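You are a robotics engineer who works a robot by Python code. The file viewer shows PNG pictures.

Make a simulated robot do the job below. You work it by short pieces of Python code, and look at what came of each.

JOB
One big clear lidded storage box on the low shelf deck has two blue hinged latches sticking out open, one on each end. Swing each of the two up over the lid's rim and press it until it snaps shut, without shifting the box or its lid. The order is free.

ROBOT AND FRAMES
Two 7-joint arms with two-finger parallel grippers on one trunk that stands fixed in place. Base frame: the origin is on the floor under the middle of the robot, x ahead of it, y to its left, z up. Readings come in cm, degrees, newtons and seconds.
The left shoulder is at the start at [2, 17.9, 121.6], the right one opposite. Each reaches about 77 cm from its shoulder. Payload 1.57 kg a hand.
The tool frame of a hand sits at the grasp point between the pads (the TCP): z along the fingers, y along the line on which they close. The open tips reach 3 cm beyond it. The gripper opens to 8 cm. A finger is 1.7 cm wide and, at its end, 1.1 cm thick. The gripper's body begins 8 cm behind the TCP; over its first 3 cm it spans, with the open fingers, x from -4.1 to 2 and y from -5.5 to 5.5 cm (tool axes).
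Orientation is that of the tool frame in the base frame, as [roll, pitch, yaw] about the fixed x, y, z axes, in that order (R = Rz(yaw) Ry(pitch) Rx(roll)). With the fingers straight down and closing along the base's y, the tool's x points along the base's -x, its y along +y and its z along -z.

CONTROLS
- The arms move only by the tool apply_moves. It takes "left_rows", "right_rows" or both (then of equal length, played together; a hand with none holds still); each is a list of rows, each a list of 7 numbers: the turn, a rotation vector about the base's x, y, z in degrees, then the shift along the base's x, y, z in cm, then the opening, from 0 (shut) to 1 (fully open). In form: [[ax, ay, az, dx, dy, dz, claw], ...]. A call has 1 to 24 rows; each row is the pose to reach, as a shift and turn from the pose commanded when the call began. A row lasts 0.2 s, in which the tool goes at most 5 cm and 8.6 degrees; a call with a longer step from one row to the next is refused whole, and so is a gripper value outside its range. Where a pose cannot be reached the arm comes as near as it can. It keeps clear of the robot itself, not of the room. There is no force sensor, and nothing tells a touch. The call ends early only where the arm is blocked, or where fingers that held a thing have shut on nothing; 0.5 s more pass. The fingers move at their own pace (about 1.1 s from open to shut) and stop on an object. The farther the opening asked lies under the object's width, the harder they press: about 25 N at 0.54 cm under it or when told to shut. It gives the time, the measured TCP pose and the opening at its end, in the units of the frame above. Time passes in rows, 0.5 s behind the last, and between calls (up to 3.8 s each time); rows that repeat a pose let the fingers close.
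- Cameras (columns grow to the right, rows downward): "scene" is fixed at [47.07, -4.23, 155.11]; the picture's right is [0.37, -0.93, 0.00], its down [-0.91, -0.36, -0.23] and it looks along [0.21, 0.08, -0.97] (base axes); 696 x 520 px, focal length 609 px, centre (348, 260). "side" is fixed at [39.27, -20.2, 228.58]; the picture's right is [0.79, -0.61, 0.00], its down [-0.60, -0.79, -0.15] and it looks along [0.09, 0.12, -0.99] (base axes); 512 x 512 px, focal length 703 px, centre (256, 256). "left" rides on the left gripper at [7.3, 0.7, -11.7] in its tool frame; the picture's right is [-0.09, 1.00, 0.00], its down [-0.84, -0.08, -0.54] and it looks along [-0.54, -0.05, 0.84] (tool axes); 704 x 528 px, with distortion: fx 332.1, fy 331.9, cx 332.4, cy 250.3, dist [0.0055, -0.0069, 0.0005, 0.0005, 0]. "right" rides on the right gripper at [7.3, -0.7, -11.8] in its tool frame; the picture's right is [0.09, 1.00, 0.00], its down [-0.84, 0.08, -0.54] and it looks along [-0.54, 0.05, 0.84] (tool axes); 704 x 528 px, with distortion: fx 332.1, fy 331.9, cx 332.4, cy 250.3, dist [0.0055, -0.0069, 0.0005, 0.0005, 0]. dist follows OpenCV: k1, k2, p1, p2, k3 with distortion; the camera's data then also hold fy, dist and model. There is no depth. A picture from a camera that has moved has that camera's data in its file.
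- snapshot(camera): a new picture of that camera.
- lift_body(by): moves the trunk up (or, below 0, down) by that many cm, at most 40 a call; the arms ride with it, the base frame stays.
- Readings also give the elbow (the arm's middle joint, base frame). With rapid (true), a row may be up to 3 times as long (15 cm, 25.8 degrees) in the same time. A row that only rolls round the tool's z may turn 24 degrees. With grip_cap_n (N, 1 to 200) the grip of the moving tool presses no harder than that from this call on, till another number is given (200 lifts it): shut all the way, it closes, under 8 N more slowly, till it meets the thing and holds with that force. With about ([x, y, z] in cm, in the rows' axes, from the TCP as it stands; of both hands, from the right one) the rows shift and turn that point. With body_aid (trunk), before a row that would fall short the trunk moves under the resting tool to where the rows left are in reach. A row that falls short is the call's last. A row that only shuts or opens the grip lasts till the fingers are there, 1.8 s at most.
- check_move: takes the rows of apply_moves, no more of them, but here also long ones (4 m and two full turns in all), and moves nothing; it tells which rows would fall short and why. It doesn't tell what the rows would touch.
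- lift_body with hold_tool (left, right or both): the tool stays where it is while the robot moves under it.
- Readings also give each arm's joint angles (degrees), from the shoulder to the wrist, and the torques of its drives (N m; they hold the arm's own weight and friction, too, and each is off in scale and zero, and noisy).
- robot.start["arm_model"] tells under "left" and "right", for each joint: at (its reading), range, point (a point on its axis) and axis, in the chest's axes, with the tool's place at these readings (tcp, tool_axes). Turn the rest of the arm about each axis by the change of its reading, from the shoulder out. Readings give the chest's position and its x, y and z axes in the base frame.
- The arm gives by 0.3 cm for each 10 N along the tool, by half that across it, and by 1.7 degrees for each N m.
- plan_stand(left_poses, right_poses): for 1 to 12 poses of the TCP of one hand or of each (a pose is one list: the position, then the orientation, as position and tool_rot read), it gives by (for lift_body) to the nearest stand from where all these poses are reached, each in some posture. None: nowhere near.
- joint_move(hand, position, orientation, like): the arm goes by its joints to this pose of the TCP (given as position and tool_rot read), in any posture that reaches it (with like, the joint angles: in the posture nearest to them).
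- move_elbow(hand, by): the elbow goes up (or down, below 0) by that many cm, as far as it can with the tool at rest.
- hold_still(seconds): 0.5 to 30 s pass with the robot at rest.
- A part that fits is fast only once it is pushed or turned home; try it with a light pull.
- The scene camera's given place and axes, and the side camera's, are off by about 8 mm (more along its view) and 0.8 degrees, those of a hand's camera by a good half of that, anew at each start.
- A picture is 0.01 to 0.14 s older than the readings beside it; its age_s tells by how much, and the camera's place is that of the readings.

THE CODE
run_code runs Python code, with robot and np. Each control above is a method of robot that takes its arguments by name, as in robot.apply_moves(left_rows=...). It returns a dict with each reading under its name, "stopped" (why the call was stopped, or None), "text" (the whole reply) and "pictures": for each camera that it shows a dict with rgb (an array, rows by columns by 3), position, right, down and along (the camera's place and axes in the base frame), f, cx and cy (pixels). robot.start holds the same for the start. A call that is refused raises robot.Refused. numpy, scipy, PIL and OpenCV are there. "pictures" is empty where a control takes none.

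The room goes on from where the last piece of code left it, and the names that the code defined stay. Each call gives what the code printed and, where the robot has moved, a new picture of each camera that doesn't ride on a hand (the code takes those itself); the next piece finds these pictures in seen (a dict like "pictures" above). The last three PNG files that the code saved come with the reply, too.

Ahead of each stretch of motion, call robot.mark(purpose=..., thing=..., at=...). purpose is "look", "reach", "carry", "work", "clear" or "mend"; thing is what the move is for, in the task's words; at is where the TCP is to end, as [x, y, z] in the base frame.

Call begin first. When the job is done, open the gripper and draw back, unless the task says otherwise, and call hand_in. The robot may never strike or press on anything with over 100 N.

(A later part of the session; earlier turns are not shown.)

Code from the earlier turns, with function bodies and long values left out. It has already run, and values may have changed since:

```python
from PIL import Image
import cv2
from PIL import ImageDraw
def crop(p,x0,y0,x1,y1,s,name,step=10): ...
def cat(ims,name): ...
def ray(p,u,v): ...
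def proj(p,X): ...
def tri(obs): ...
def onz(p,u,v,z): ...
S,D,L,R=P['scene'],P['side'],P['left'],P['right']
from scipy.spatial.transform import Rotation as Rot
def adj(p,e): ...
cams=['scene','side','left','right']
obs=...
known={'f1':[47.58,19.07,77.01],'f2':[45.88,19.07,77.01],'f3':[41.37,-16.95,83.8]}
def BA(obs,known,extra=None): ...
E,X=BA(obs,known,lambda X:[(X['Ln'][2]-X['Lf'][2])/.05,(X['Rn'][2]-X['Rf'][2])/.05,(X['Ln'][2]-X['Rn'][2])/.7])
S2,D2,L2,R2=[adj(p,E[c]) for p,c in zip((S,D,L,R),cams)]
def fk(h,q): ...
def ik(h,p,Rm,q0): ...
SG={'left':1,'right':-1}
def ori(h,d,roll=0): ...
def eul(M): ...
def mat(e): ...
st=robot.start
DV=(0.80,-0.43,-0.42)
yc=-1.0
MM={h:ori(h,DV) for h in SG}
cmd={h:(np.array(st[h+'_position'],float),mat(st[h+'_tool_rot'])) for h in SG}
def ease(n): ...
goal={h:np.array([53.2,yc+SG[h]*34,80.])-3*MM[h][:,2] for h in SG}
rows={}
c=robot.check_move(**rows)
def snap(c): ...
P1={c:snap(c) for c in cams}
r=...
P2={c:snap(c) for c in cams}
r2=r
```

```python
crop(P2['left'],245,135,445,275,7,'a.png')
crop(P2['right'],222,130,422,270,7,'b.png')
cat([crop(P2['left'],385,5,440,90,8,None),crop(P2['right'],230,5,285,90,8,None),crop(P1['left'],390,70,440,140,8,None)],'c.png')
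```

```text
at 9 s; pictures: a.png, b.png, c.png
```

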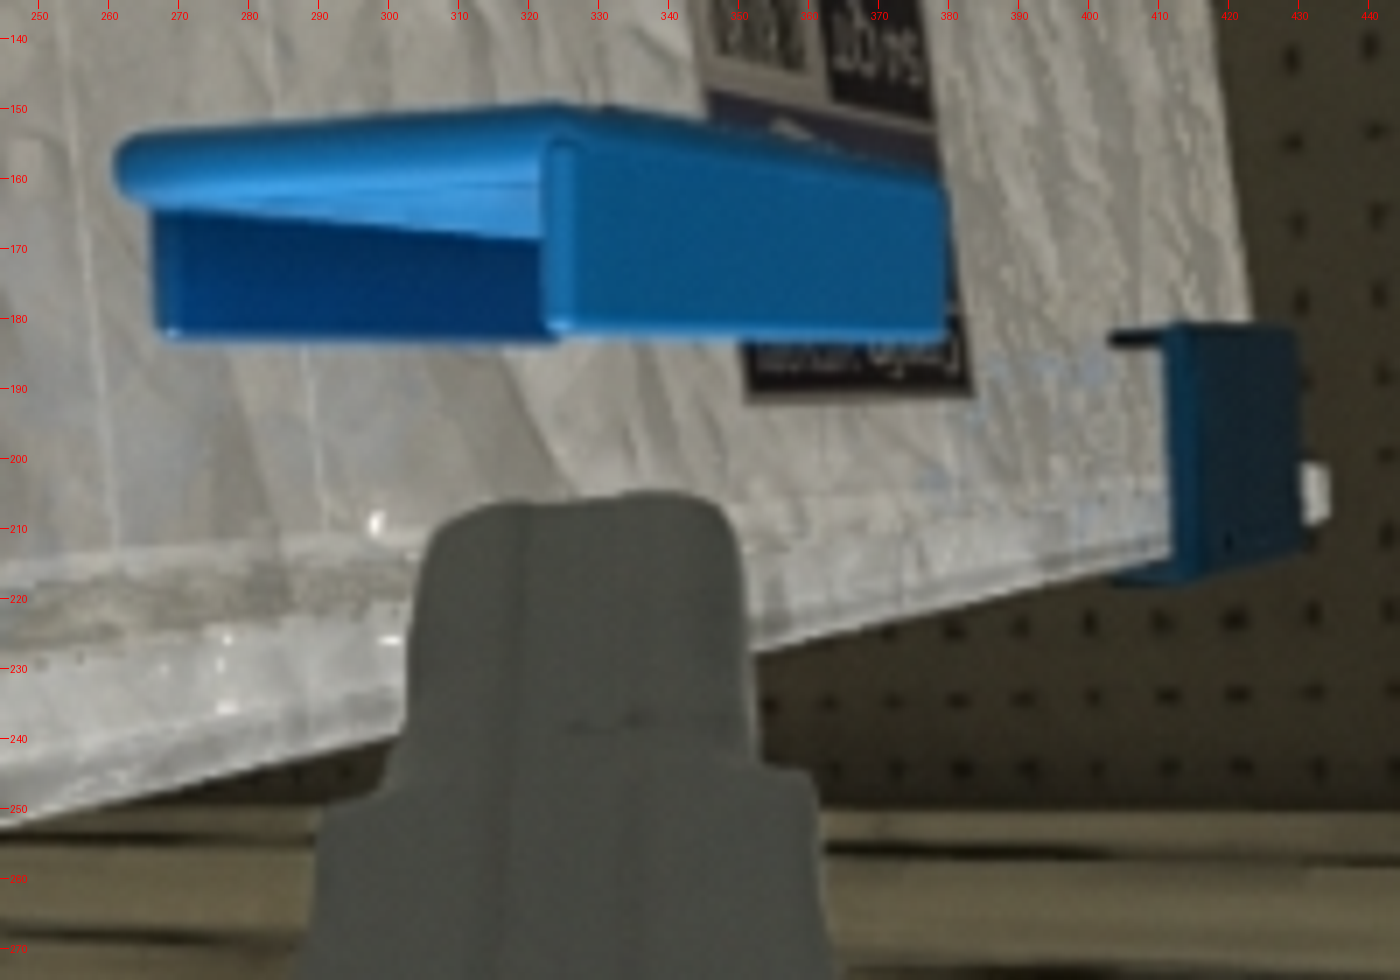

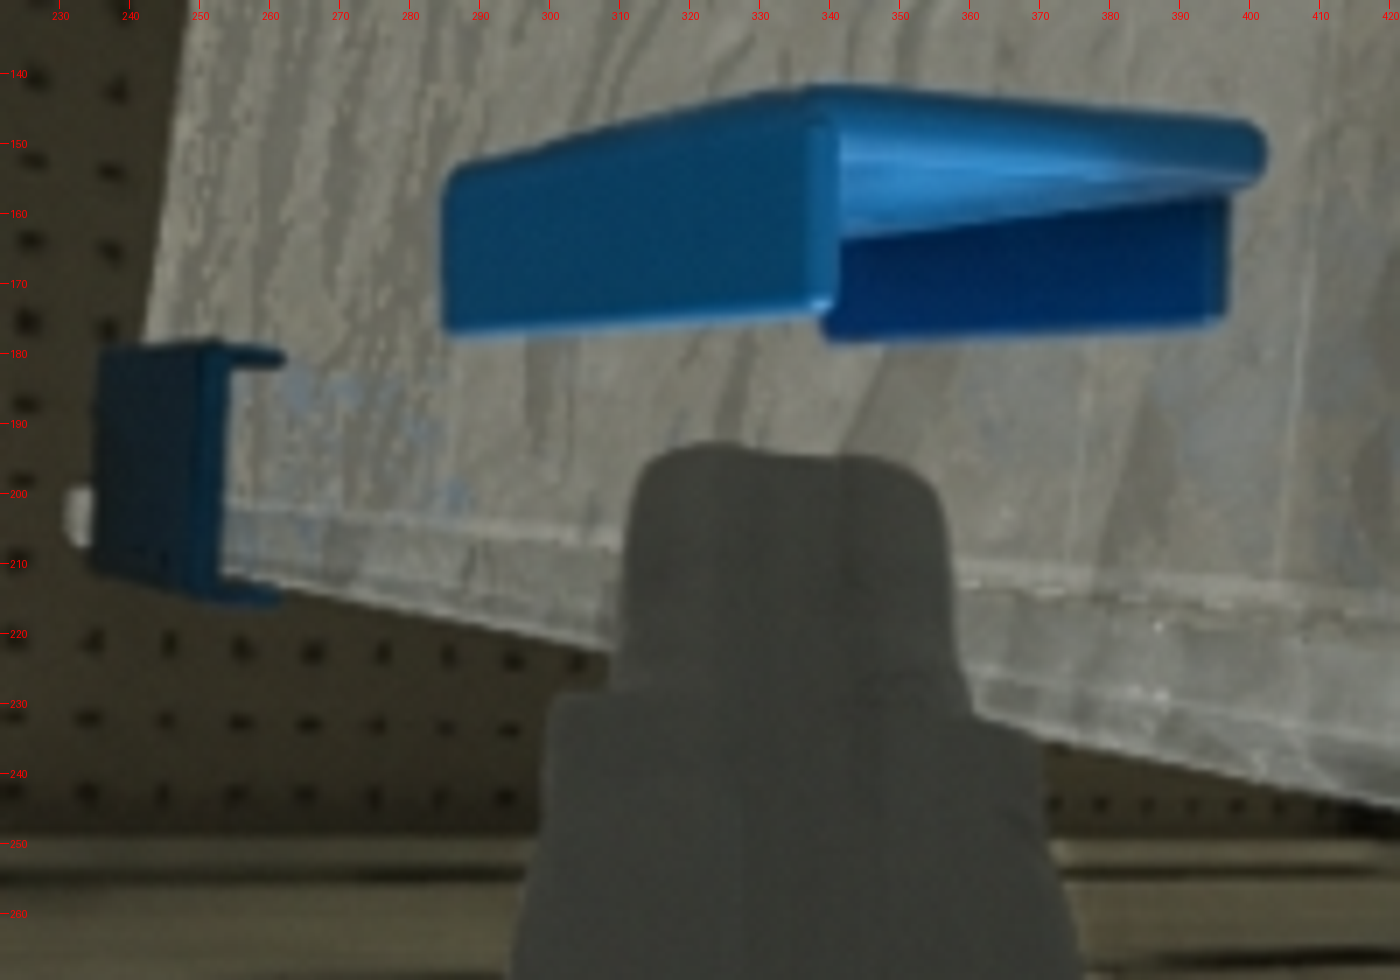

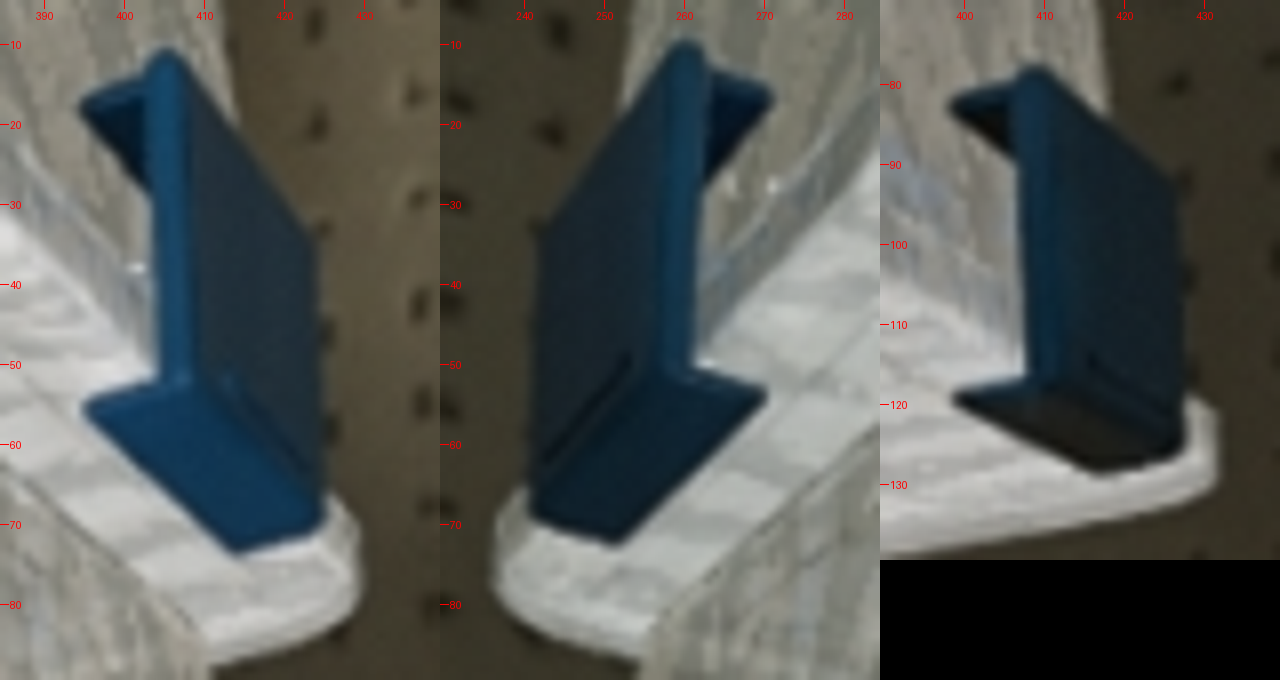

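```python
Lb,Rb=P2['left'],P2['right']
obs['Ln'].append(('left',Lb,324.3,181.5)); obs['Lf'].append(('left',Lb,377.8,182.5))
obs['Rn'].append(('right',Rb,339,173)); obs['Rf'].append(('right',Rb,286.5,176.3))
E,X=BA(obs,known,lambda X:[(X['Ln'][2]-X['Lf'][2])/.05,(X['Rn'][2]-X['Rf'][2])/.05,(X['Ln'][2]-X['Rn'][2])/.2])
S2,D2,L2,R2=[adj(p,E[c]) for p,c in zip((S,D,L,R),cams)]
Lb2,Rb2=adj(Lb,E['left']),adj(Rb,E['right'])
def onp(p,u,v,ax,val):
    o,d=ray(p,u,v); return (o+d*(val-o[ax])/d[ax]).round(2)
xl,xr=X['Ln'][0],X['Rn'][0]
for n,u,v in (('plate inner end',260.7,158.5),('plate inner bottom',265,153.5),('plate inner top',265,163.7),('knuckle top',268.5,183),('outer bottom',324,149),('outer top',322,160.5),('lip outer',327,170)):
    print('L',n,onp(Lb2,u,v,0,xl))
for n,u,v in (('plate inner end',402.3,151.5),('plate inner bottom',398,146.5),('plate inner top',398,157),('knuckle top',395,175.5),('outer bottom',339,141.5),('outer top',341.5,153),('lip outer',336.5,160)):
    print('R',n,onp(Rb2,u,v,0,xr))
print('lid top L',[onp(Lb2,u,v,1,24.3) for u,v in ((250,251.7),(300,239.8),(355,227.3))])
print('lid top R',[onp(Rb2,u,v,1,-26.3) for u,v in ((420,244.8),(372,236),(308,223))])
print('rear latch L top lip',tri([(Lb2,403,217),(adj(P1['left'],E['left']),398.5,119),(L2,350.5,333)]))
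print('rear latch L outer top',tri([(Lb2,415.5,217),(adj(P1['left'],E['left']),411.5,117),(L2,358,333)]))
print('lower latch L outer top',tri([(Lb2,408.5,52),(L2,346,186)]),tri([(Lb2,395,55.5),(L2,332.7,186)]))
print('lower latch R outer top',tri([(Rb2,257,50.5),(R2,294.5,200)]),tri([(Rb2,270,54),(R2,306.7,200)]))
for z in (64.3,64.8,65.3):
    print(z,'lid L edge',onz(S2,231,196,z),onz(S2,185,295,z),onz(D2,246,136,z),onz(D2,190,178,z),onz(L2,341,230,z),onz(L2,348,310,z))
    print(z,'lid R edge',onz(S2,542.5,315,z),onz(S2,509.5,420,z),onz(D2,379,304.5,z),onz(D2,325,346,z),onz(R2,285,240,z),onz(R2,283.7,305,z))
for h,p in (('left',Lb2),('right',Rb2)):
    M=mat(r2[h+'_tool_rot']); t=np.array(r2[h+'_position'])
    print(h,[proj(p,t+M@np.array(v)).round(1) for v in ((.85,-1.1,3),(.85,0,3),(.85,1.1,3),(0,-1.1,1),(0,1.1,1))])
```

```text
cost 6.1631579416976665
scene [-0.31 -0.41 -0.58  0.26  0.35  0.29]
side [-0.1   0.1   0.48 -0.01 -0.07  0.  ]
left [ 0.13 -0.18  0.11  0.02  0.05 -0.  ]
right [ 0.05  0.25  0.01 -0.23 -0.15  0.12]
Ln [59.57 29.03 61.76] [0.1  0.15 0.18]
Lf [69.29 29.02 61.74] [0.12 0.16 0.18]
Rn [ 59.51 -31.04  61.7 ] [0.13 0.17 0.15]
Rf [ 69.26 -31.01  61.69] [0.14 0.17 0.15]
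labBL [68.3  13.87 75.35] [0.15 0.14 0.34]
labTL [69.25 13.81 77.53] [0.15 0.14 0.34]
f1 [47.56 19.09 77.02] [0.09 0.11 0.15]
f2 [45.88 19.06 77.01] [0.09 0.11 0.15]
f3 [ 41.37 -17.04  83.82] [0.11 0.12 0.15]
L plate inner end [59.57 23.37 59.39]
L plate inner bottom [59.57 23.86 59.08]
L plate inner top [59.57 23.75 59.84]
L knuckle top [59.57 23.89 61.35]
L outer bottom [59.57 29.23 59.57]
L outer top [59.57 28.98 60.32]
L lip outer [59.57 29.33 61.02]
R plate inner end [ 59.51 -25.48  59.43]
R plate inner bottom [ 59.51 -25.97  59.13]
R plate inner top [ 59.51 -25.85  59.9 ]
R knuckle top [ 59.51 -25.95  61.32]
R outer bottom [ 59.51 -31.25  59.59]
R outer top [ 59.51 -30.97  60.33]
R lip outer [ 59.51 -31.33  60.86]
lid top L [array([56.32, 24.3 , 66.28]), array([62.42, 24.3 , 66.24]), array([73.16, 24.3 , 66.23])]
lid top R [array([ 55.66, -26.3 ,  66.21]), array([ 61.21, -26.3 ,  66.31]), array([ 73.52, -26.3 ,  66.37])]
rear latch L top lip (array([70.72, 28.45, 67.11]), [array([-21.7,  19.7]), array([-26.9, -46.7]), array([37.9, 30.3])])
rear latch L outer top (array([70.76, 29.6 , 67.15]), [array([-23.4,  19.8]), array([-28.6, -47.5]), array([40.8, 30.2])])
lower latch L outer top (array([56.49, 30.55, 54.75]), [array([-100.4,    2.2]), array([45.3, 13.5])]) (array([56.59, 29.31, 54.69]), [array([-103. ,    4.5]), array([48.2, 14.9])])
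lower latch R outer top (array([ 56.75, -31.95,  54.17]), [array([104. , -11.7]), array([-38.1,  14.7])]) (array([ 56.99, -30.56,  53.96]), [array([107.6, -10.1]), array([-40.7,  16.2])])
64.3 lid L edge [70.96 24.78 64.3 ] [53.87 24.88 64.3 ] [70.32 24.88 64.3 ] [53.31 24.71 64.3 ] [54.75 24.43 64.3 ] [64.91 24.41 64.3 ]
64.3 lid R edge [ 70.65 -26.79  64.3 ] [ 54.16 -26.79  64.3 ] [ 70.22 -26.44  64.3 ] [ 54.28 -26.33  64.3 ] [ 54.54 -26.51  64.3 ] [ 65.1  -26.58  64.3 ]
64.8 lid L edge [70.83 24.62 64.8 ] [53.83 24.72 64.8 ] [70.22 24.74 64.8 ] [53.27 24.57 64.8 ] [54.47 24.44 64.8 ] [64.45 24.42 64.8 ]
64.8 lid R edge [ 70.52 -26.66  64.8 ] [ 54.13 -26.66  64.8 ] [ 70.12 -26.42  64.8 ] [ 54.23 -26.31  64.8 ] [ 54.23 -26.45  64.8 ] [ 64.64 -26.52  64.8 ]
65.3 lid L edge [70.71 24.46 65.3 ] [53.79 24.56 65.3 ] [70.13 24.61 65.3 ] [53.23 24.44 65.3 ] [54.19 24.45 65.3 ] [63.98 24.43 65.3 ]
65.3 lid R edge [ 70.4  -26.54  65.3 ] [ 54.09 -26.54  65.3 ] [ 70.03 -26.4   65.3 ] [ 54.18 -26.29  65.3 ] [ 53.92 -26.39  65.3 ] [ 64.17 -26.47  65.3 ]
left [array([304.1, 204.3]), array([327.1, 202.3]), array([350.2, 200.4]), array([303.5, 241.2]), array([353.5, 237.3])]
right [array([310.3, 189.7]), array([333.1, 191.6]), array([355.8, 193.5]), array([306.6, 225.3]), array([356. , 229.2])]
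at 9 s; pictures: none, as the robot has not moved
```

```python
print('rear latch L lip end',tri([(Lb2,403,217),(adj(P1['left'],E['left']),398.5,119)]))
print('rear latch L outer top',tri([(Lb2,415.5,217),(adj(P1['left'],E['left']),411.5,117)]))
print('rear latch L knuckle end',tri([(Lb2,403,183),(adj(P1['left'],E['left']),398,82.5)]))
print('rear latch L plate bottom',tri([(Lb2,413,180.5),(adj(P1['left'],E['left']),408.5,77.5)]))
D0=(0.87,-0.33,-0.37); M1={h:ori(h,D0) for h in SG}
yc=-1.01; H=np.array([24.36,60.95]); OFF=1.93   # lateral distance from the box centre, height
def corner_off(h,M): return M@np.array([-.8,-1.05*SG[h],2.9])
def tcp_for(h,C,x=62.8): return np.array([x,yc+SG[h]*C[0],C[1]])-corner_off(h,M1[h])
def onplate(th,a,off=OFF):
    t=np.radians(th); return H+a*np.array([np.cos(t),np.sin(t)])+off*np.array([np.sin(t),-np.cos(t)])
def Cpath(th):
    if th<=48: return onplate(th,5.85)-1.7*np.array([np.cos(np.radians(48)),np.sin(np.radians(48))])
    return onplate(th,np.interp(th,[48,72],[4.15,4.6]))
fp=np.array([[sx*np.interp(z,[-8,3],[1.3,.85]),sy*(1.1 if z>1 else np.interp(z,[-8,1],[2,1.5])),z] for z in np.arange(-8,3.01,.25) for sx in (-1,0,1) for sy in (-1,0,1)])
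def clear(h,p,M):
    W=p+fp@M.T; W[:,1]=(W[:,1]-yc)*SG[h]
    lo=np.array([59.4,24.3,59.4]); hi=np.array([69.4,30.35,61.8])
    return np.linalg.norm(np.maximum(0,np.maximum(lo-W,W-hi)),axis=1).min()
def mkrows(base,poses):
    return {h+'_rows':[[float(v) for v in list(np.degrees(Rot.from_matrix(M@base[h][1].T).as_rotvec()))+list(p-base[h][0])+[0]] for p,M in poses[h]] for h in poses}
base={h:(np.array(r2[h+'_position']),mat(r2[h+'_tool_rot'])) for h in SG}
C0=np.array([29.2,57.5]); poses={}
for h in SG:
    p0,M0=base[h]; p2=tcp_for(h,C0); p1=p2+np.array([-6.5,SG[h]*1.8,0.6])
    rv=Rot.from_matrix(M1[h]@M0.T).as_rotvec()
    poses[h]=[((1-s)**2*p0+2*s*(1-s)*p1+s*s*p2,Rot.from_rotvec(rv*s).as_matrix()@M0) for s in ease(10)]
    print(h,corner_off(h,M1[h]).round(2),p2.round(2),[round(clear(h,*q),2) for q in poses[h]])
rowsA=mkrows(base,poses)
print([Cpath(t).round(2) for t in (5,20,35,48,60,75,90)])
allp={h:poses[h]+[(tcp_for(h,Cpath(t)),M1[h]) for t in (5,20,35,48,60,75,90,95)] for h in SG}
print(robot.check_move(**mkrows(base,allp))['text'])
```

```text
rear latch L lip end (array([93.81, 23.08, 66.51]), [array([ 0.2, -0. ]), array([-0.2,  0. ])])
rear latch L outer top (array([93.81, 25.23, 66.62]), [array([ 0.3, -0. ]), array([-0.3,  0.1])])
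rear latch L knuckle end (array([94.08, 23.27, 60.85]), [array([0., 0.]), array([0., 0.])])
rear latch L plate bottom (array([93.75, 25.1 , 60.64]), [array([ 0.1, -0. ]), array([-0.1,  0. ])])
left [ 2.42 -2.04 -0.33] [60.38 30.23 57.83] [np.float64(7.29), np.float64(6.38), np.float64(5.19), np.float64(3.9), np.float64(2.4), np.float64(1.09), np.float64(0.9), np.float64(0.68), np.float64(0.41), np.float64(0.28)]
right [ 2.42  2.04 -0.33] [ 60.38 -32.25  57.83] [np.float64(7.08), np.float64(6.2), np.float64(5.05), np.float64(3.81), np.float64(2.35), np.float64(1.07), np.float64(0.89), np.float64(0.68), np.float64(0.41), np.float64(0.28)]
[array([29.22, 58.27]), array([29.38, 59.87]), array([29.12, 61.46]), array([28.57, 62.74]), array([28.22, 63.77]), array([27.41, 64.89]), array([26.29, 65.55])]
every row is in reach
at 9 s; pictures: scene, side
```

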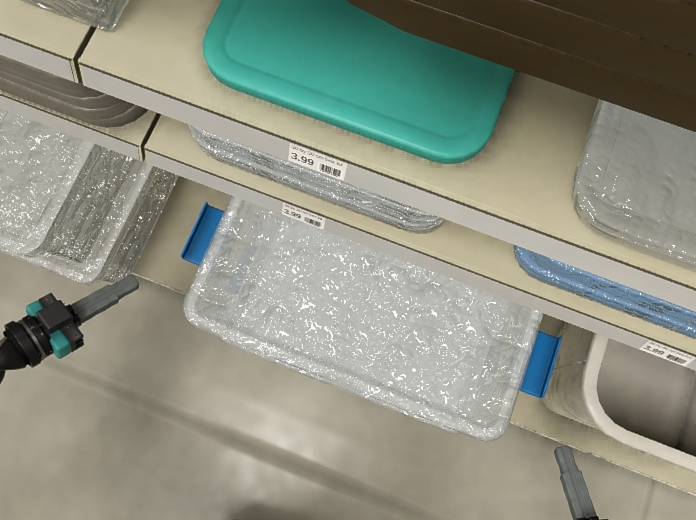

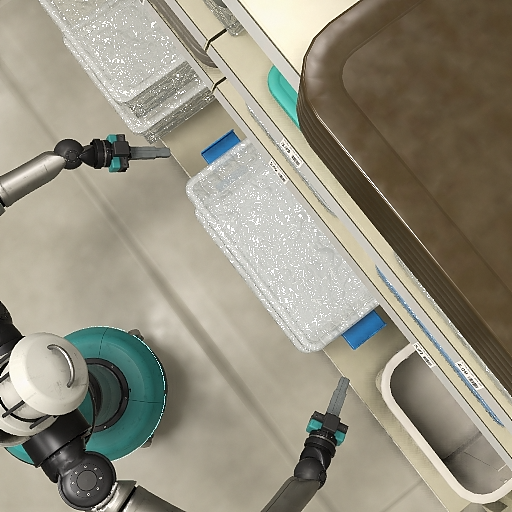

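```python
C0=np.array([29.25,57.3]); poses={}
for h in SG:
    p0,M0=base[h]; p2=tcp_for(h,C0); p1=p2+np.array([-6.7,SG[h]*2.0,0.2])
    rv=Rot.from_matrix(M1[h]@M0.T).as_rotvec()
    poses[h]=[((1-s)**2*p0+2*s*(1-s)*p1+s*s*p2,Rot.from_rotvec(rv*s).as_matrix()@M0) for s in ease(10)]
rowsA=mkrows(base,poses)
c=robot.check_move(**rowsA); print(c['text'])
if 'every row' in c['text']:
    robot.mark(purpose='reach',thing='the two blue latches',at=[float(v) for v in poses['left'][-1][0]])
    r=robot.apply_moves(**rowsA); print(r['text'],r['stopped'])
    cmd={h:poses[h][-1] for h in SG}
    for h in SG: print(h,cmd[h][0].round(2),eul(cmd[h][1]).round(1))
    P3={c:snap(c) for c in cams}; r3=r
    def both(PP,name,box=(180,100,500,400),s=2.4):
        ims=[]
        for h in SG:
            b=box if h=='left' else (box[0]-15,box[1]-10,box[2]-15,box[3]-10)
            ims.append(Image.fromarray(PP[h]['rgb']).crop(b).resize((int((b[2]-b[0])*s),int((b[3]-b[1])*s)),Image.BICUBIC).rotate(180))
        cat(ims,name)
    both(P3,'a.png')
```

```text
every row is in reach
clock: 11.4
left_position: [60.58, 30.29, 57.49]
left_tool_rot: [179.9, 68.3, 159.2]
left_width: 0.0
left_joint angles: [31.5, 29.2, -18.0, 44.1, 110.1, -29.4, -84.7]
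left_joint torques: [8.7, 5.73, 2.45, 5.84, 0.4, 0.13, 0.17]
left_elbow: [17.77, 31.41, 74.96]
right_position: [60.43, -32.32, 57.72]
right_tool_rot: [179.6, 68.1, -159.3]
right_width: 0.01
right_joint angles: [59.6, 41.2, -108.4, 39.2, -128.4, -29.4, -138.6]
right_joint torques: [12.96, 2.58, 3.94, -1.88, 0.23, -0.75, 0.16]
right_elbow: [22.11, -35.33, 82.77]
left joints allow a turn about the tool's z of: [90.0, -280.0]
right joints allow a turn about the tool's z of: [320.0, -40.0]
trunk travel left (down, up): [-0.9, 56.1]
chest position: [0.11, -0.09, 95.47]
chest axes: [[1.0, 0.0, -0.0001], [0.0, 1.0, 0.0], [0.0001, 0.0, 1.0]] None
left [60.38 30.28 57.63] [180.   68.3 159.2]
right [ 60.38 -32.3   57.63] [-180.    68.3 -159.2]
at 11 s; pictures: scene, side, a.png
```

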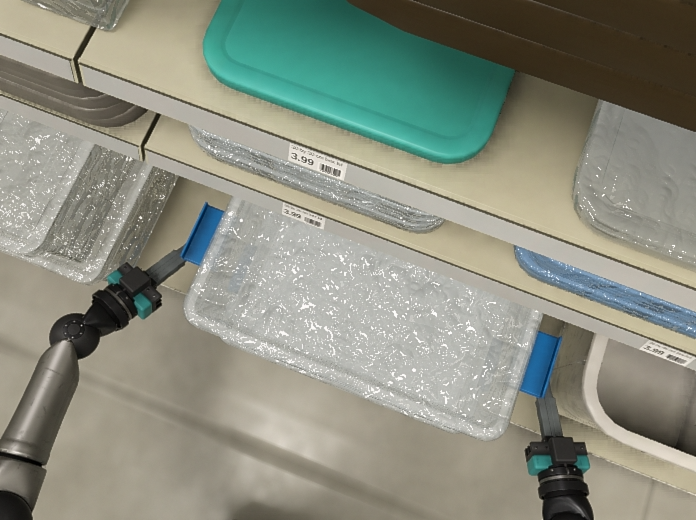

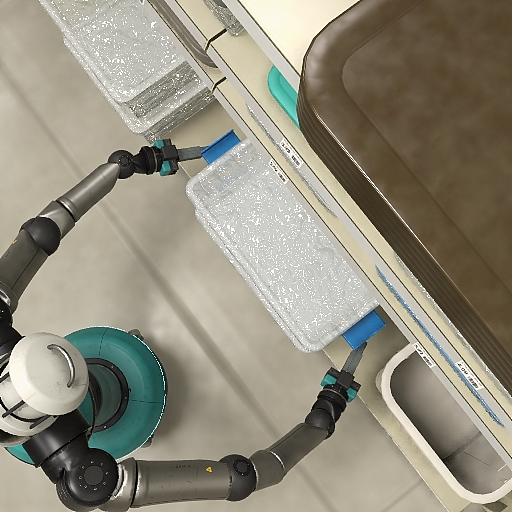

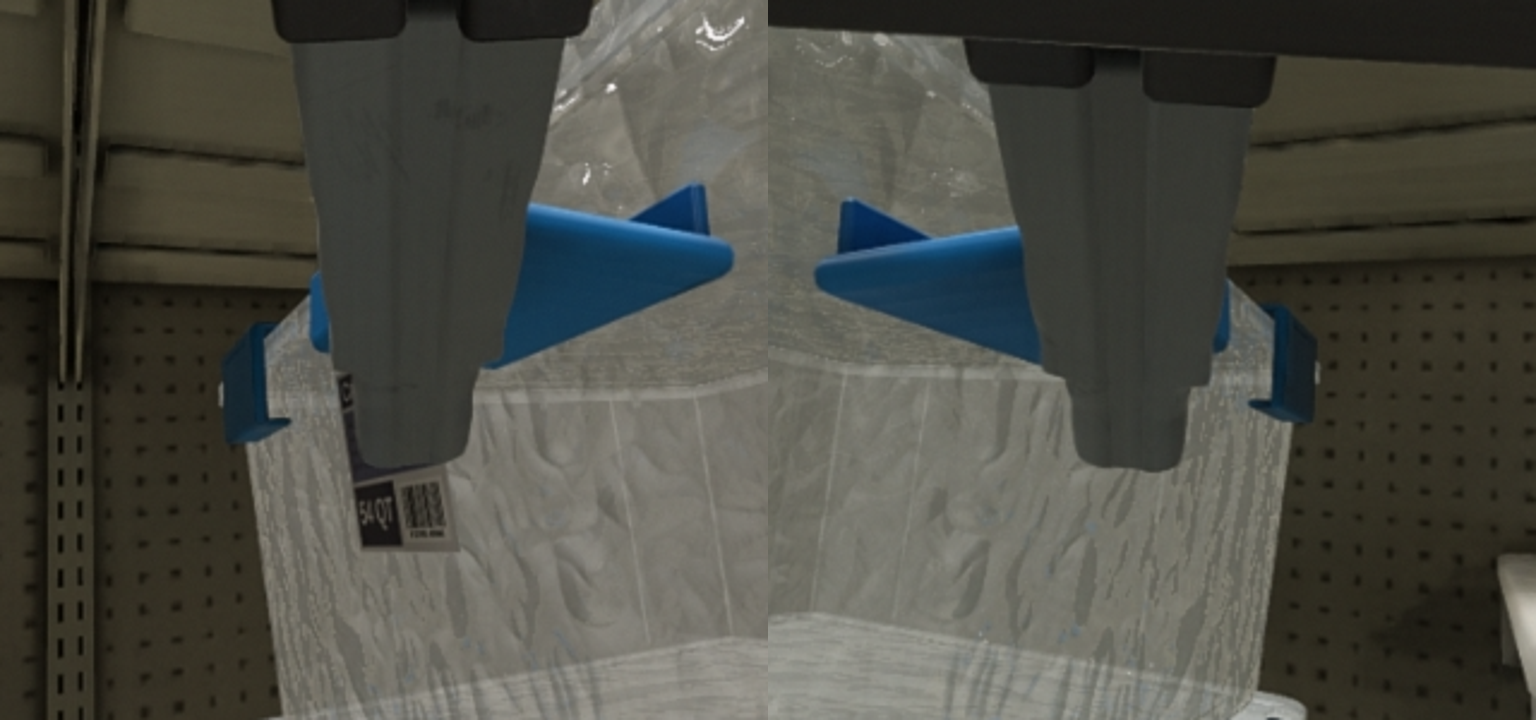

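```python
ths=[-1,8,18,28,38,48,57,63]
poses={h:[(tcp_for(h,Cpath(t)),M1[h]) for t in ths] for h in SG}
robot.mark(purpose='work',thing='the two blue latches',at=[float(v) for v in poses['left'][-1][0]])
r=robot.apply_moves(**mkrows(cmd,poses)); print(r['text'],r['stopped'])
cmd={h:poses[h][-1] for h in SG}
for h in SG: print(h,cmd[h][0].round(2),eul(cmd[h][1]).round(1))
P4={c:snap(c) for c in cams}; r4=r
both(P4,'a.png',box=(180,50,500,350))
cat([crop(P4['scene'],165,185,255,285,8,None),crop(P4['scene'],495,315,585,415,8,None)],'b.png')
```

```text
clock: 13.6
left_position: [60.53, 29.07, 64.31]
left_tool_rot: [-179.9, 68.4, 159.3]
left_width: 0.0
left_joint angles: [32.1, 42.9, -34.7, 66.0, 98.1, -19.1, -50.1]
left_joint torques: [8.93, 5.68, 4.92, 4.83, 0.22, 0.55, 0.17]
left_elbow: [16.05, 36.75, 77.73]
right_position: [60.59, -31.03, 64.29]
right_tool_rot: [179.8, 68.2, -159.1]
right_width: 0.01
right_joint angles: [67.0, 52.8, -103.4, 62.3, -127.0, -15.6, -145.8]
right_joint torques: [12.87, 1.64, 6.03, -1.2, 0.09, -1.03, 0.23]
right_elbow: [19.87, -39.63, 87.14]
left joints allow a turn about the tool's z of: [120.0, -260.0]
right joints allow a turn about the tool's z of: [330.0, -50.0]
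trunk travel left (down, up): [-0.9, 56.1]
chest position: [0.1, -0.09, 95.52]
chest axes: [[1.0, 0.0, 0.0], [0.0, 1.0, 0.0], [0.0, 0.0, 1.0]] None
left [60.38 29.12 64.35] [180.   68.3 159.2]
right [ 60.38 -31.14  64.35] [-180.    68.3 -159.2]
at 14 s; pictures: scene, side, a.png, b.png
```

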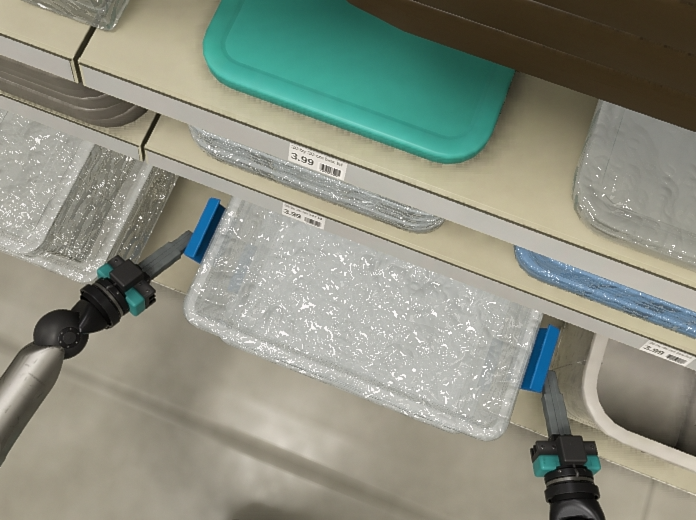

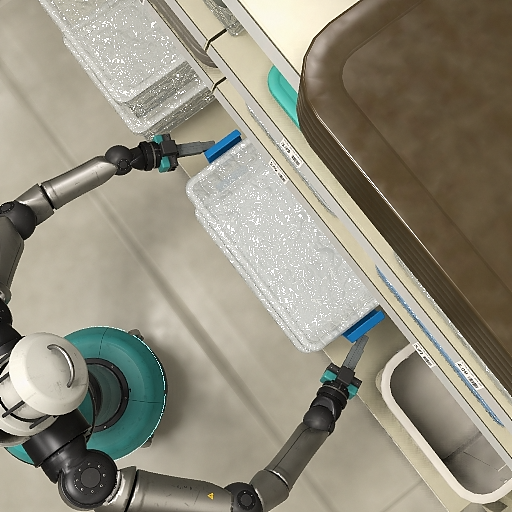

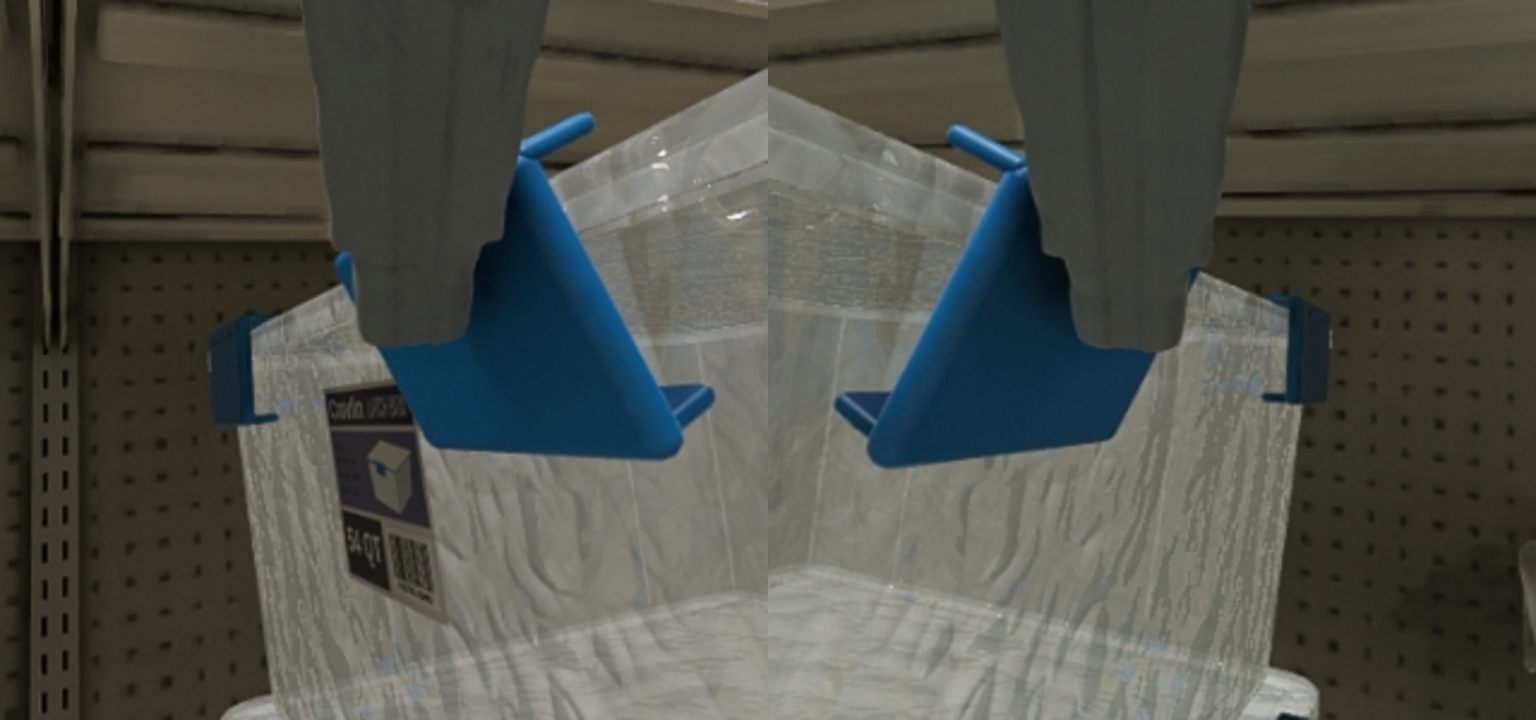

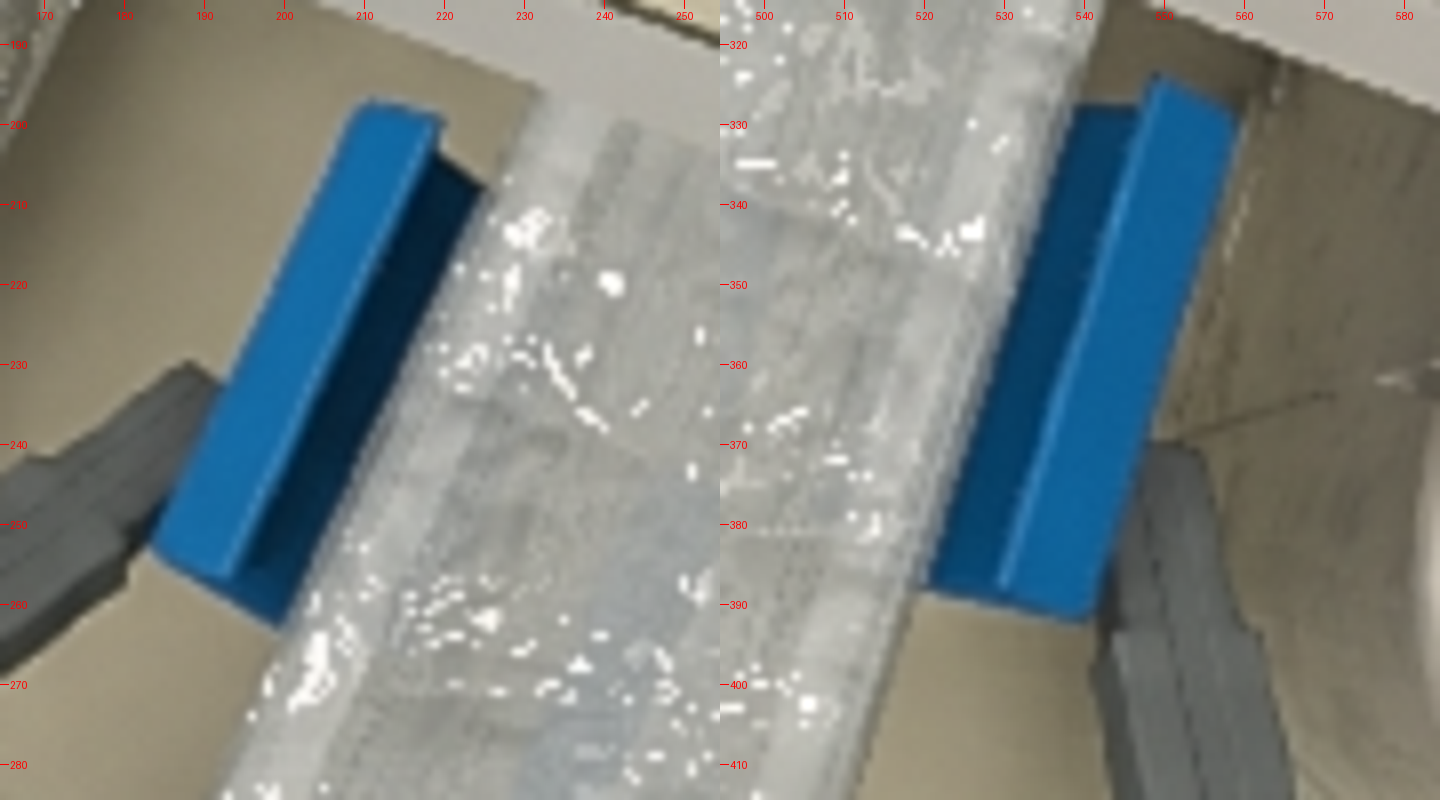

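```python
def frompic(h,X_,Y_,box=(180,50,500,350),s=2.4):
    b=box if h=='left' else (box[0]-15,box[1]-10,box[2]-15,box[3]-10)
    if h=='right': X_-=int((b[2]-b[0])*s)
    return b[2]-X_/s-.5,b[3]-Y_/s-.5
def meas(PP,pts):
    for h in SG:
        p=adj(PP[h],E[h]); W={}
        for n,(a,b) in pts[h].items():
            w=onp(p,*frompic(h,a,b),0,59.55); W[n]=np.array([(w[1]-yc)*SG[h],w[2]]).round(2)
        v=W['lip']-W['kn']
        print(h,W,'angle',np.degrees(np.arctan2(v[1],v[0])).round(1),'len',np.linalg.norm(v).round(2))
meas(P4,{'left':{'lip':(590,118),'kn':(711,392),'top':(523,157),'bot':(672,452)},'right':{'lip':(951,130),'kn':(838,399),'top':(1022,168),'bot':(878,459)}})
```

```text
left {'lip': array([26.63, 66.27]), 'kn': array([24.78, 61.15]), 'top': array([28.17, 65.46]), 'bot': array([25.86, 60.21])} angle 70.1 len 5.44
right {'lip': array([26.66, 66.28]), 'kn': array([24.93, 61.23]), 'top': array([28.29, 65.51]), 'bot': array([26.02, 60.3 ])} angle 71.1 len 5.34
at 14 s; pictures: none, as the robot has not moved
```

```python
Cs=[onplate(t,4.5) for t in (68,72.5,76.5,80,83,86,88.5)]+[np.array([26.22,65.45]),np.array([26.1,65.45])]
poses={h:[(tcp_for(h,C),M1[h]) for C in Cs] for h in SG}
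robot.mark(purpose='work',thing='the two blue latches',at=[float(v) for v in poses['left'][-1][0]])
r=robot.apply_moves(**mkrows(cmd,poses)); print(r['text'],r['stopped'])
cmd={h:poses[h][-1] for h in SG}
for h in SG: print(h,cmd[h][0].round(2),eul(cmd[h][1]).round(1))
P5={c:snap(c) for c in cams}; r5=r
both(P5,'a.png',box=(180,50,500,350))
cat([crop(P5['scene'],165,185,255,285,8,None),crop(P5['scene'],495,315,585,415,8,None)],'b.png')
```

```text
clock: 15.6
left_position: [60.57, 27.39, 65.49]
left_tool_rot: [179.7, 68.1, 159.2]
left_width: 0.0
left_joint angles: [34.3, 45.7, -41.1, 71.6, 85.5, -15.6, -32.1]
left_joint torques: [10.23, 4.16, 6.03, 7.22, 0.46, 0.87, 0.17]
left_elbow: [15.85, 37.56, 78.7]
right_position: [60.41, -29.4, 65.77]
right_tool_rot: [-179.9, 67.9, -159.2]
right_width: 0.01
right_joint angles: [64.6, 54.8, -95.5, 68.9, -124.5, -8.7, -152.5]
right_joint torques: [12.54, 0.47, 8.11, 2.68, 0.08, -1.55, 0.13]
right_elbow: [18.99, -39.98, 87.13]
left joints allow a turn about the tool's z of: [140.0, -210.0]
right joints allow a turn about the tool's z of: [340.0, -50.0]
trunk travel left (down, up): [-0.9, 56.1]
chest position: [0.13, -0.09, 95.51]
chest axes: [[1.0, 0.0, -0.0003], [0.0, 1.0, 0.0], [0.0003, 0.0, 1.0]] None
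left [60.38 27.13 65.78] [180.   68.3 159.2]
right [ 60.38 -29.15  65.78] [-180.    68.3 -159.2]
at 16 s; pictures: scene, side, a.png, b.png
```

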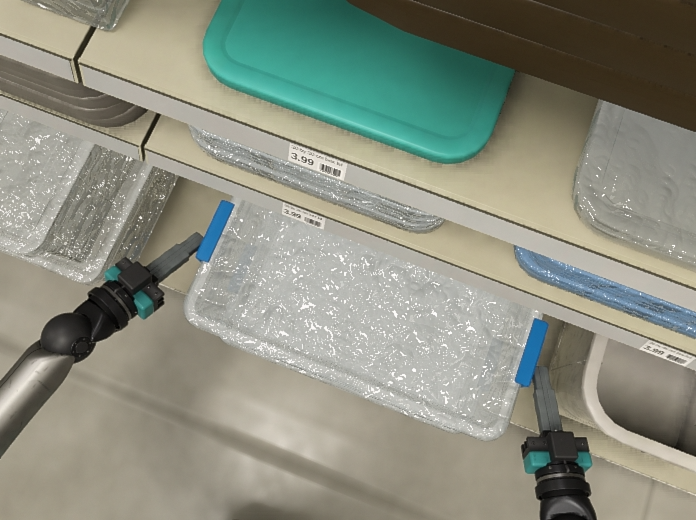

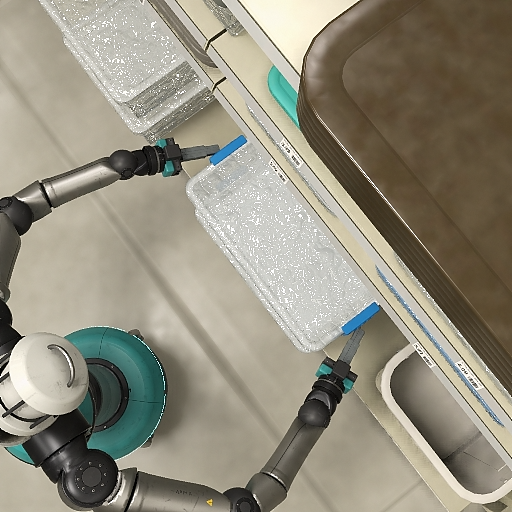

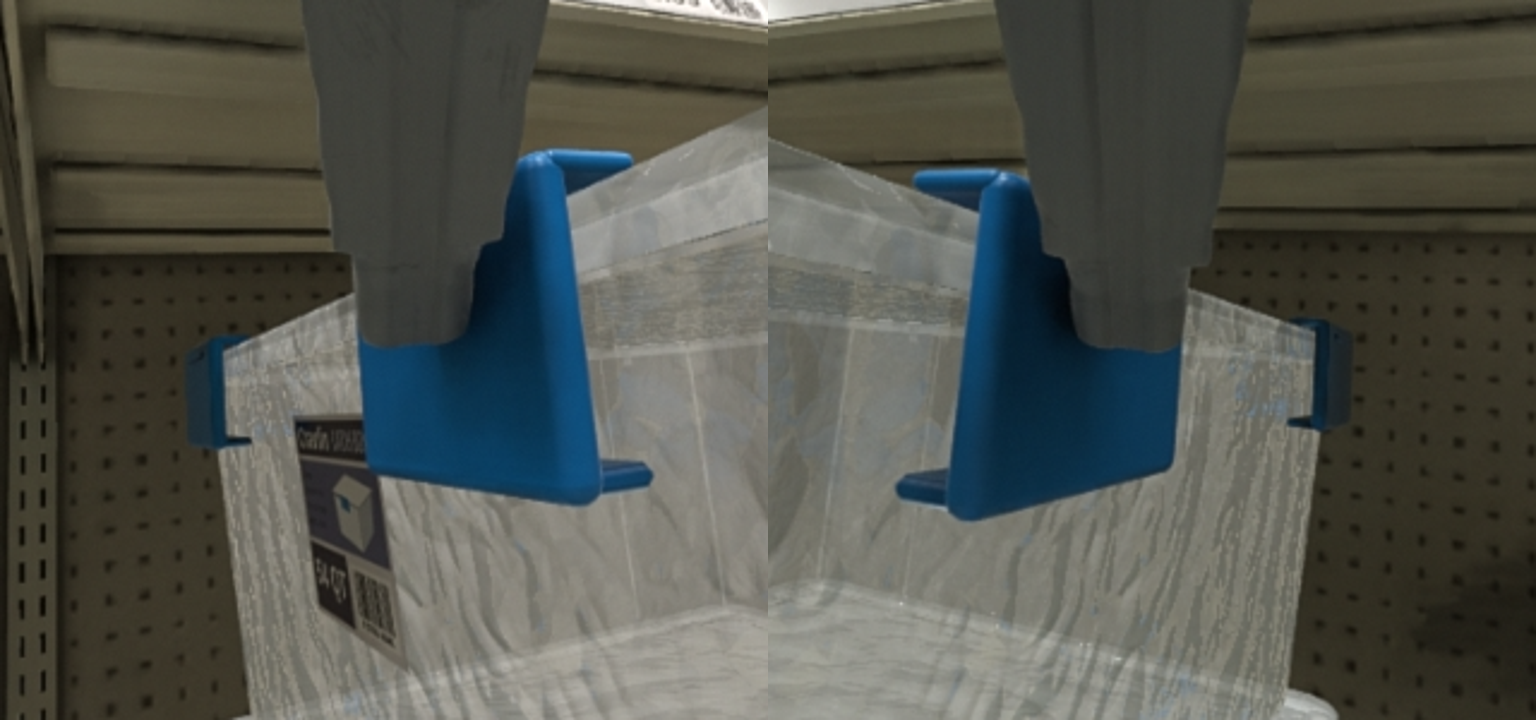

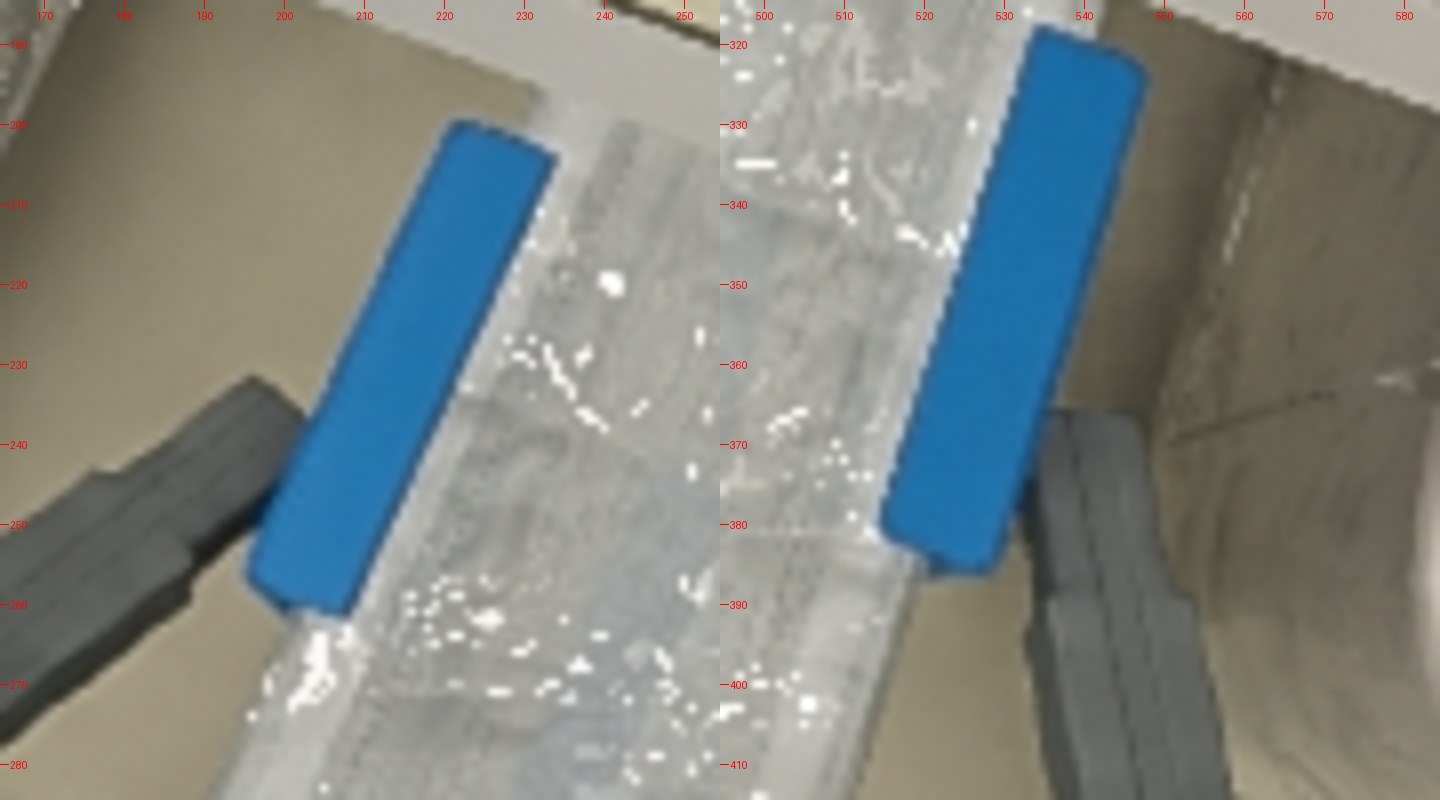

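```python
meas(P5,{'left':{'lip':(631,160),'kn':(651,478),'top':(545,158),'bot':(581,499),'in_top':(564,180),'in_bot':(600,470)},'right':{'lip':(915,180),'kn':(898,489),'top':(1003,178),'bot':(967,513),'in_top':(981,200),'in_bot':(947,490)}})
def force(h,ra,rb):
    q=np.array(ra[h+'_joint angles']); p,M,pts=fk(h,q); c=p+corner_off(h,M); J=[]
    for i in range(7):
        dq=q.copy(); dq[i]+=.01; p2,M2,_=fk(h,dq); J.append((p2+corner_off(h,M2)-c)/np.radians(.01)/100)
    return np.linalg.lstsq(np.array(J),np.array(ra[h+'_joint torques'])-np.array(rb[h+'_joint torques']),rcond=None)[0].round(1)
for h in SG: print(h,force(h,r5,r4))
def blue(p):
    a=p['rgb'].astype(float); return (a[...,2]-a[...,0])/(a.sum(2)+1)
def rect(p,h,x,c0,c1,z0,z1,s=90):
    cc,zz=np.meshgrid(np.arange(c0,c1,1/s),np.arange(z1,z0,-1/s))
    W=np.stack([np.full_like(cc,x),yc+SG[h]*cc,zz],-1).reshape(-1,3)
    uv=proj(adj(p,E[h]),W).reshape(cc.shape+(2,)).astype(np.float32)
    im=Image.fromarray(np.clip(cv2.remap(p['rgb'],uv[...,0],uv[...,1],cv2.INTER_CUBIC)*1.5,0,255).astype(np.uint8)); d=ImageDraw.Draw(im)
    for c in range(int(c0)+1,int(c1)+1): d.line([((c-c0)*s,0),((c-c0)*s,im.height)],fill='red'); d.text(((c-c0)*s+2,2),str(c),fill='yellow')
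    for z in range(int(z0)+1,int(z1)+1): d.line([(0,(z1-z)*s),(12,(z1-z)*s)],fill='red'); d.text((14,(z1-z)*s-5),str(z),fill='yellow')
    return im
cat([rect(P5[h],h,x,23.3,27.5,59.5,68) for h in SG for x in (59.55,93.8)],'a.png')
```

```text
left {'lip': array([24.06, 66.7 ]), 'kn': array([24.62, 61.05]), 'top': array([25.95, 66.67]), 'bot': array([26.08, 60.9 ]), 'in_top': array([25.61, 66.28]), 'in_bot': array([25.64, 61.3 ])} angle 95.7 len 5.68
right {'lip': array([24.19, 66.69]), 'kn': array([24.73, 61.16]), 'top': array([26.13, 66.7 ]), 'bot': array([26.19, 60.97]), 'in_top': array([25.72, 66.3 ]), 'in_bot': array([25.74, 61.27])} angle 95.6 len 5.56
left [-2.6 -2.8  4.1]
right [-11.2   3.7   6.5]
at 16 s; pictures: a.png
```

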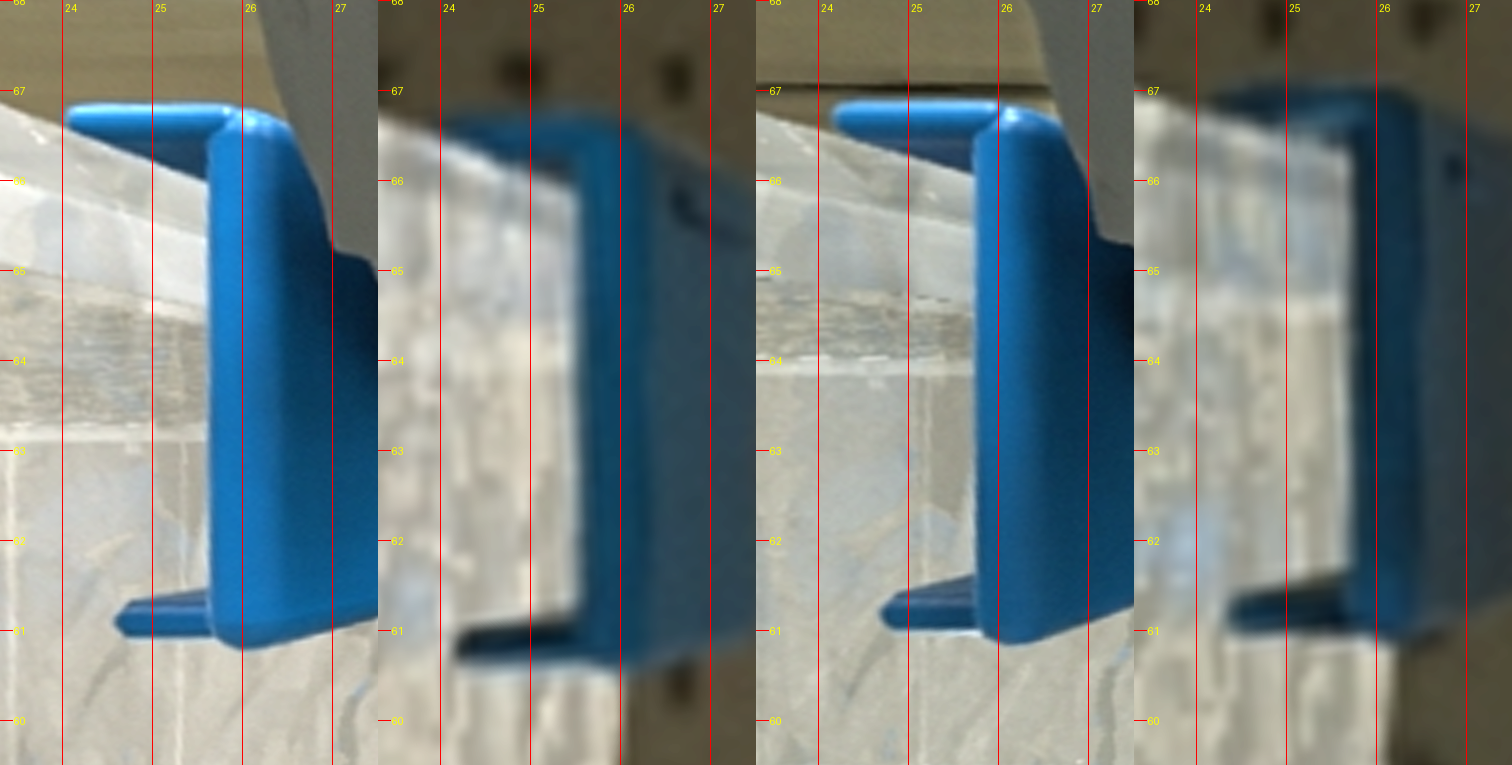

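```python
rows={}
ss=ease(12)
for h in SG:
    p1=np.array([-1.5,SG[h]*5.5,0.3]); p2=np.array([-14,SG[h]*8.5,3.0])
    rows[h+'_rows']=[[0.,0.,0.]+[float(v) for v in 2*s*(1-s)*p1+s*s*p2]+[float(np.clip((i-4)/6,0,1))] for i,s in enumerate(ss)]
c=robot.check_move(**rows); print(c['text'])
if 'every row' in c['text']:
    robot.mark(purpose='clear',thing='the two blue latches',at=[float(v) for v in cmd['left'][0]+[-14,8.5,3]])
    r=robot.apply_moves(**rows); print(r['text'],r['stopped'])
    P6={c:snap(c) for c in cams}
    cat([Image.fromarray(P6[h]['rgb']).rotate(180) for h in SG],'a.png')
    cat([crop(P6['scene'],165,185,255,285,8,None),crop(P6['scene'],495,315,585,415,8,None)],'b.png')
    cat([rect(P6[h],h,59.55,23.3,27.5,59.5,68) for h in SG]+[Image.fromarray(np.clip(np.abs(P6['scene']['rgb'].astype(int)-S['rgb'])*3,0,255).astype(np.uint8))],'c.png')
```

```text
every row is in reach
clock: 18.3
left_position: [46.5, 35.6, 68.6]
left_tool_rot: [-179.8, 68.4, 159.2]
left_width: 7.98
left_joint angles: [-11.7, 68.3, -6.4, 98.5, 117.2, -12.4, -54.9]
left_joint torques: [4.73, 9.31, 6.94, 2.92, 0.26, 0.35, 0.09]
left_elbow: [2.55, 44.9, 83.97]
right_position: [46.53, -37.63, 68.84]
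right_tool_rot: [-179.9, 68.0, -158.7]
right_width: 7.95
right_joint angles: [63.0, 84.9, -99.5, 95.0, -127.2, -15.9, -153.6]
right_joint torques: [7.46, 2.66, 7.02, -0.34, 0.05, -1.08, 0.22]
right_elbow: [6.51, -46.6, 92.61]
left joints allow a turn about the tool's z of: [130.0, -260.0]
right joints allow a turn about the tool's z of: [340.0, -20.0]
trunk travel left (down, up): [-0.9, 56.1]
chest position: [0.09, -0.09, 95.45]
chest axes: [[1.0, 0.0, 0.0001], [0.0, 1.0, 0.0], [-0.0001, 0.0, 1.0]] None
at 18 s; pictures: scene, side, a.png, b.png, c.png
```

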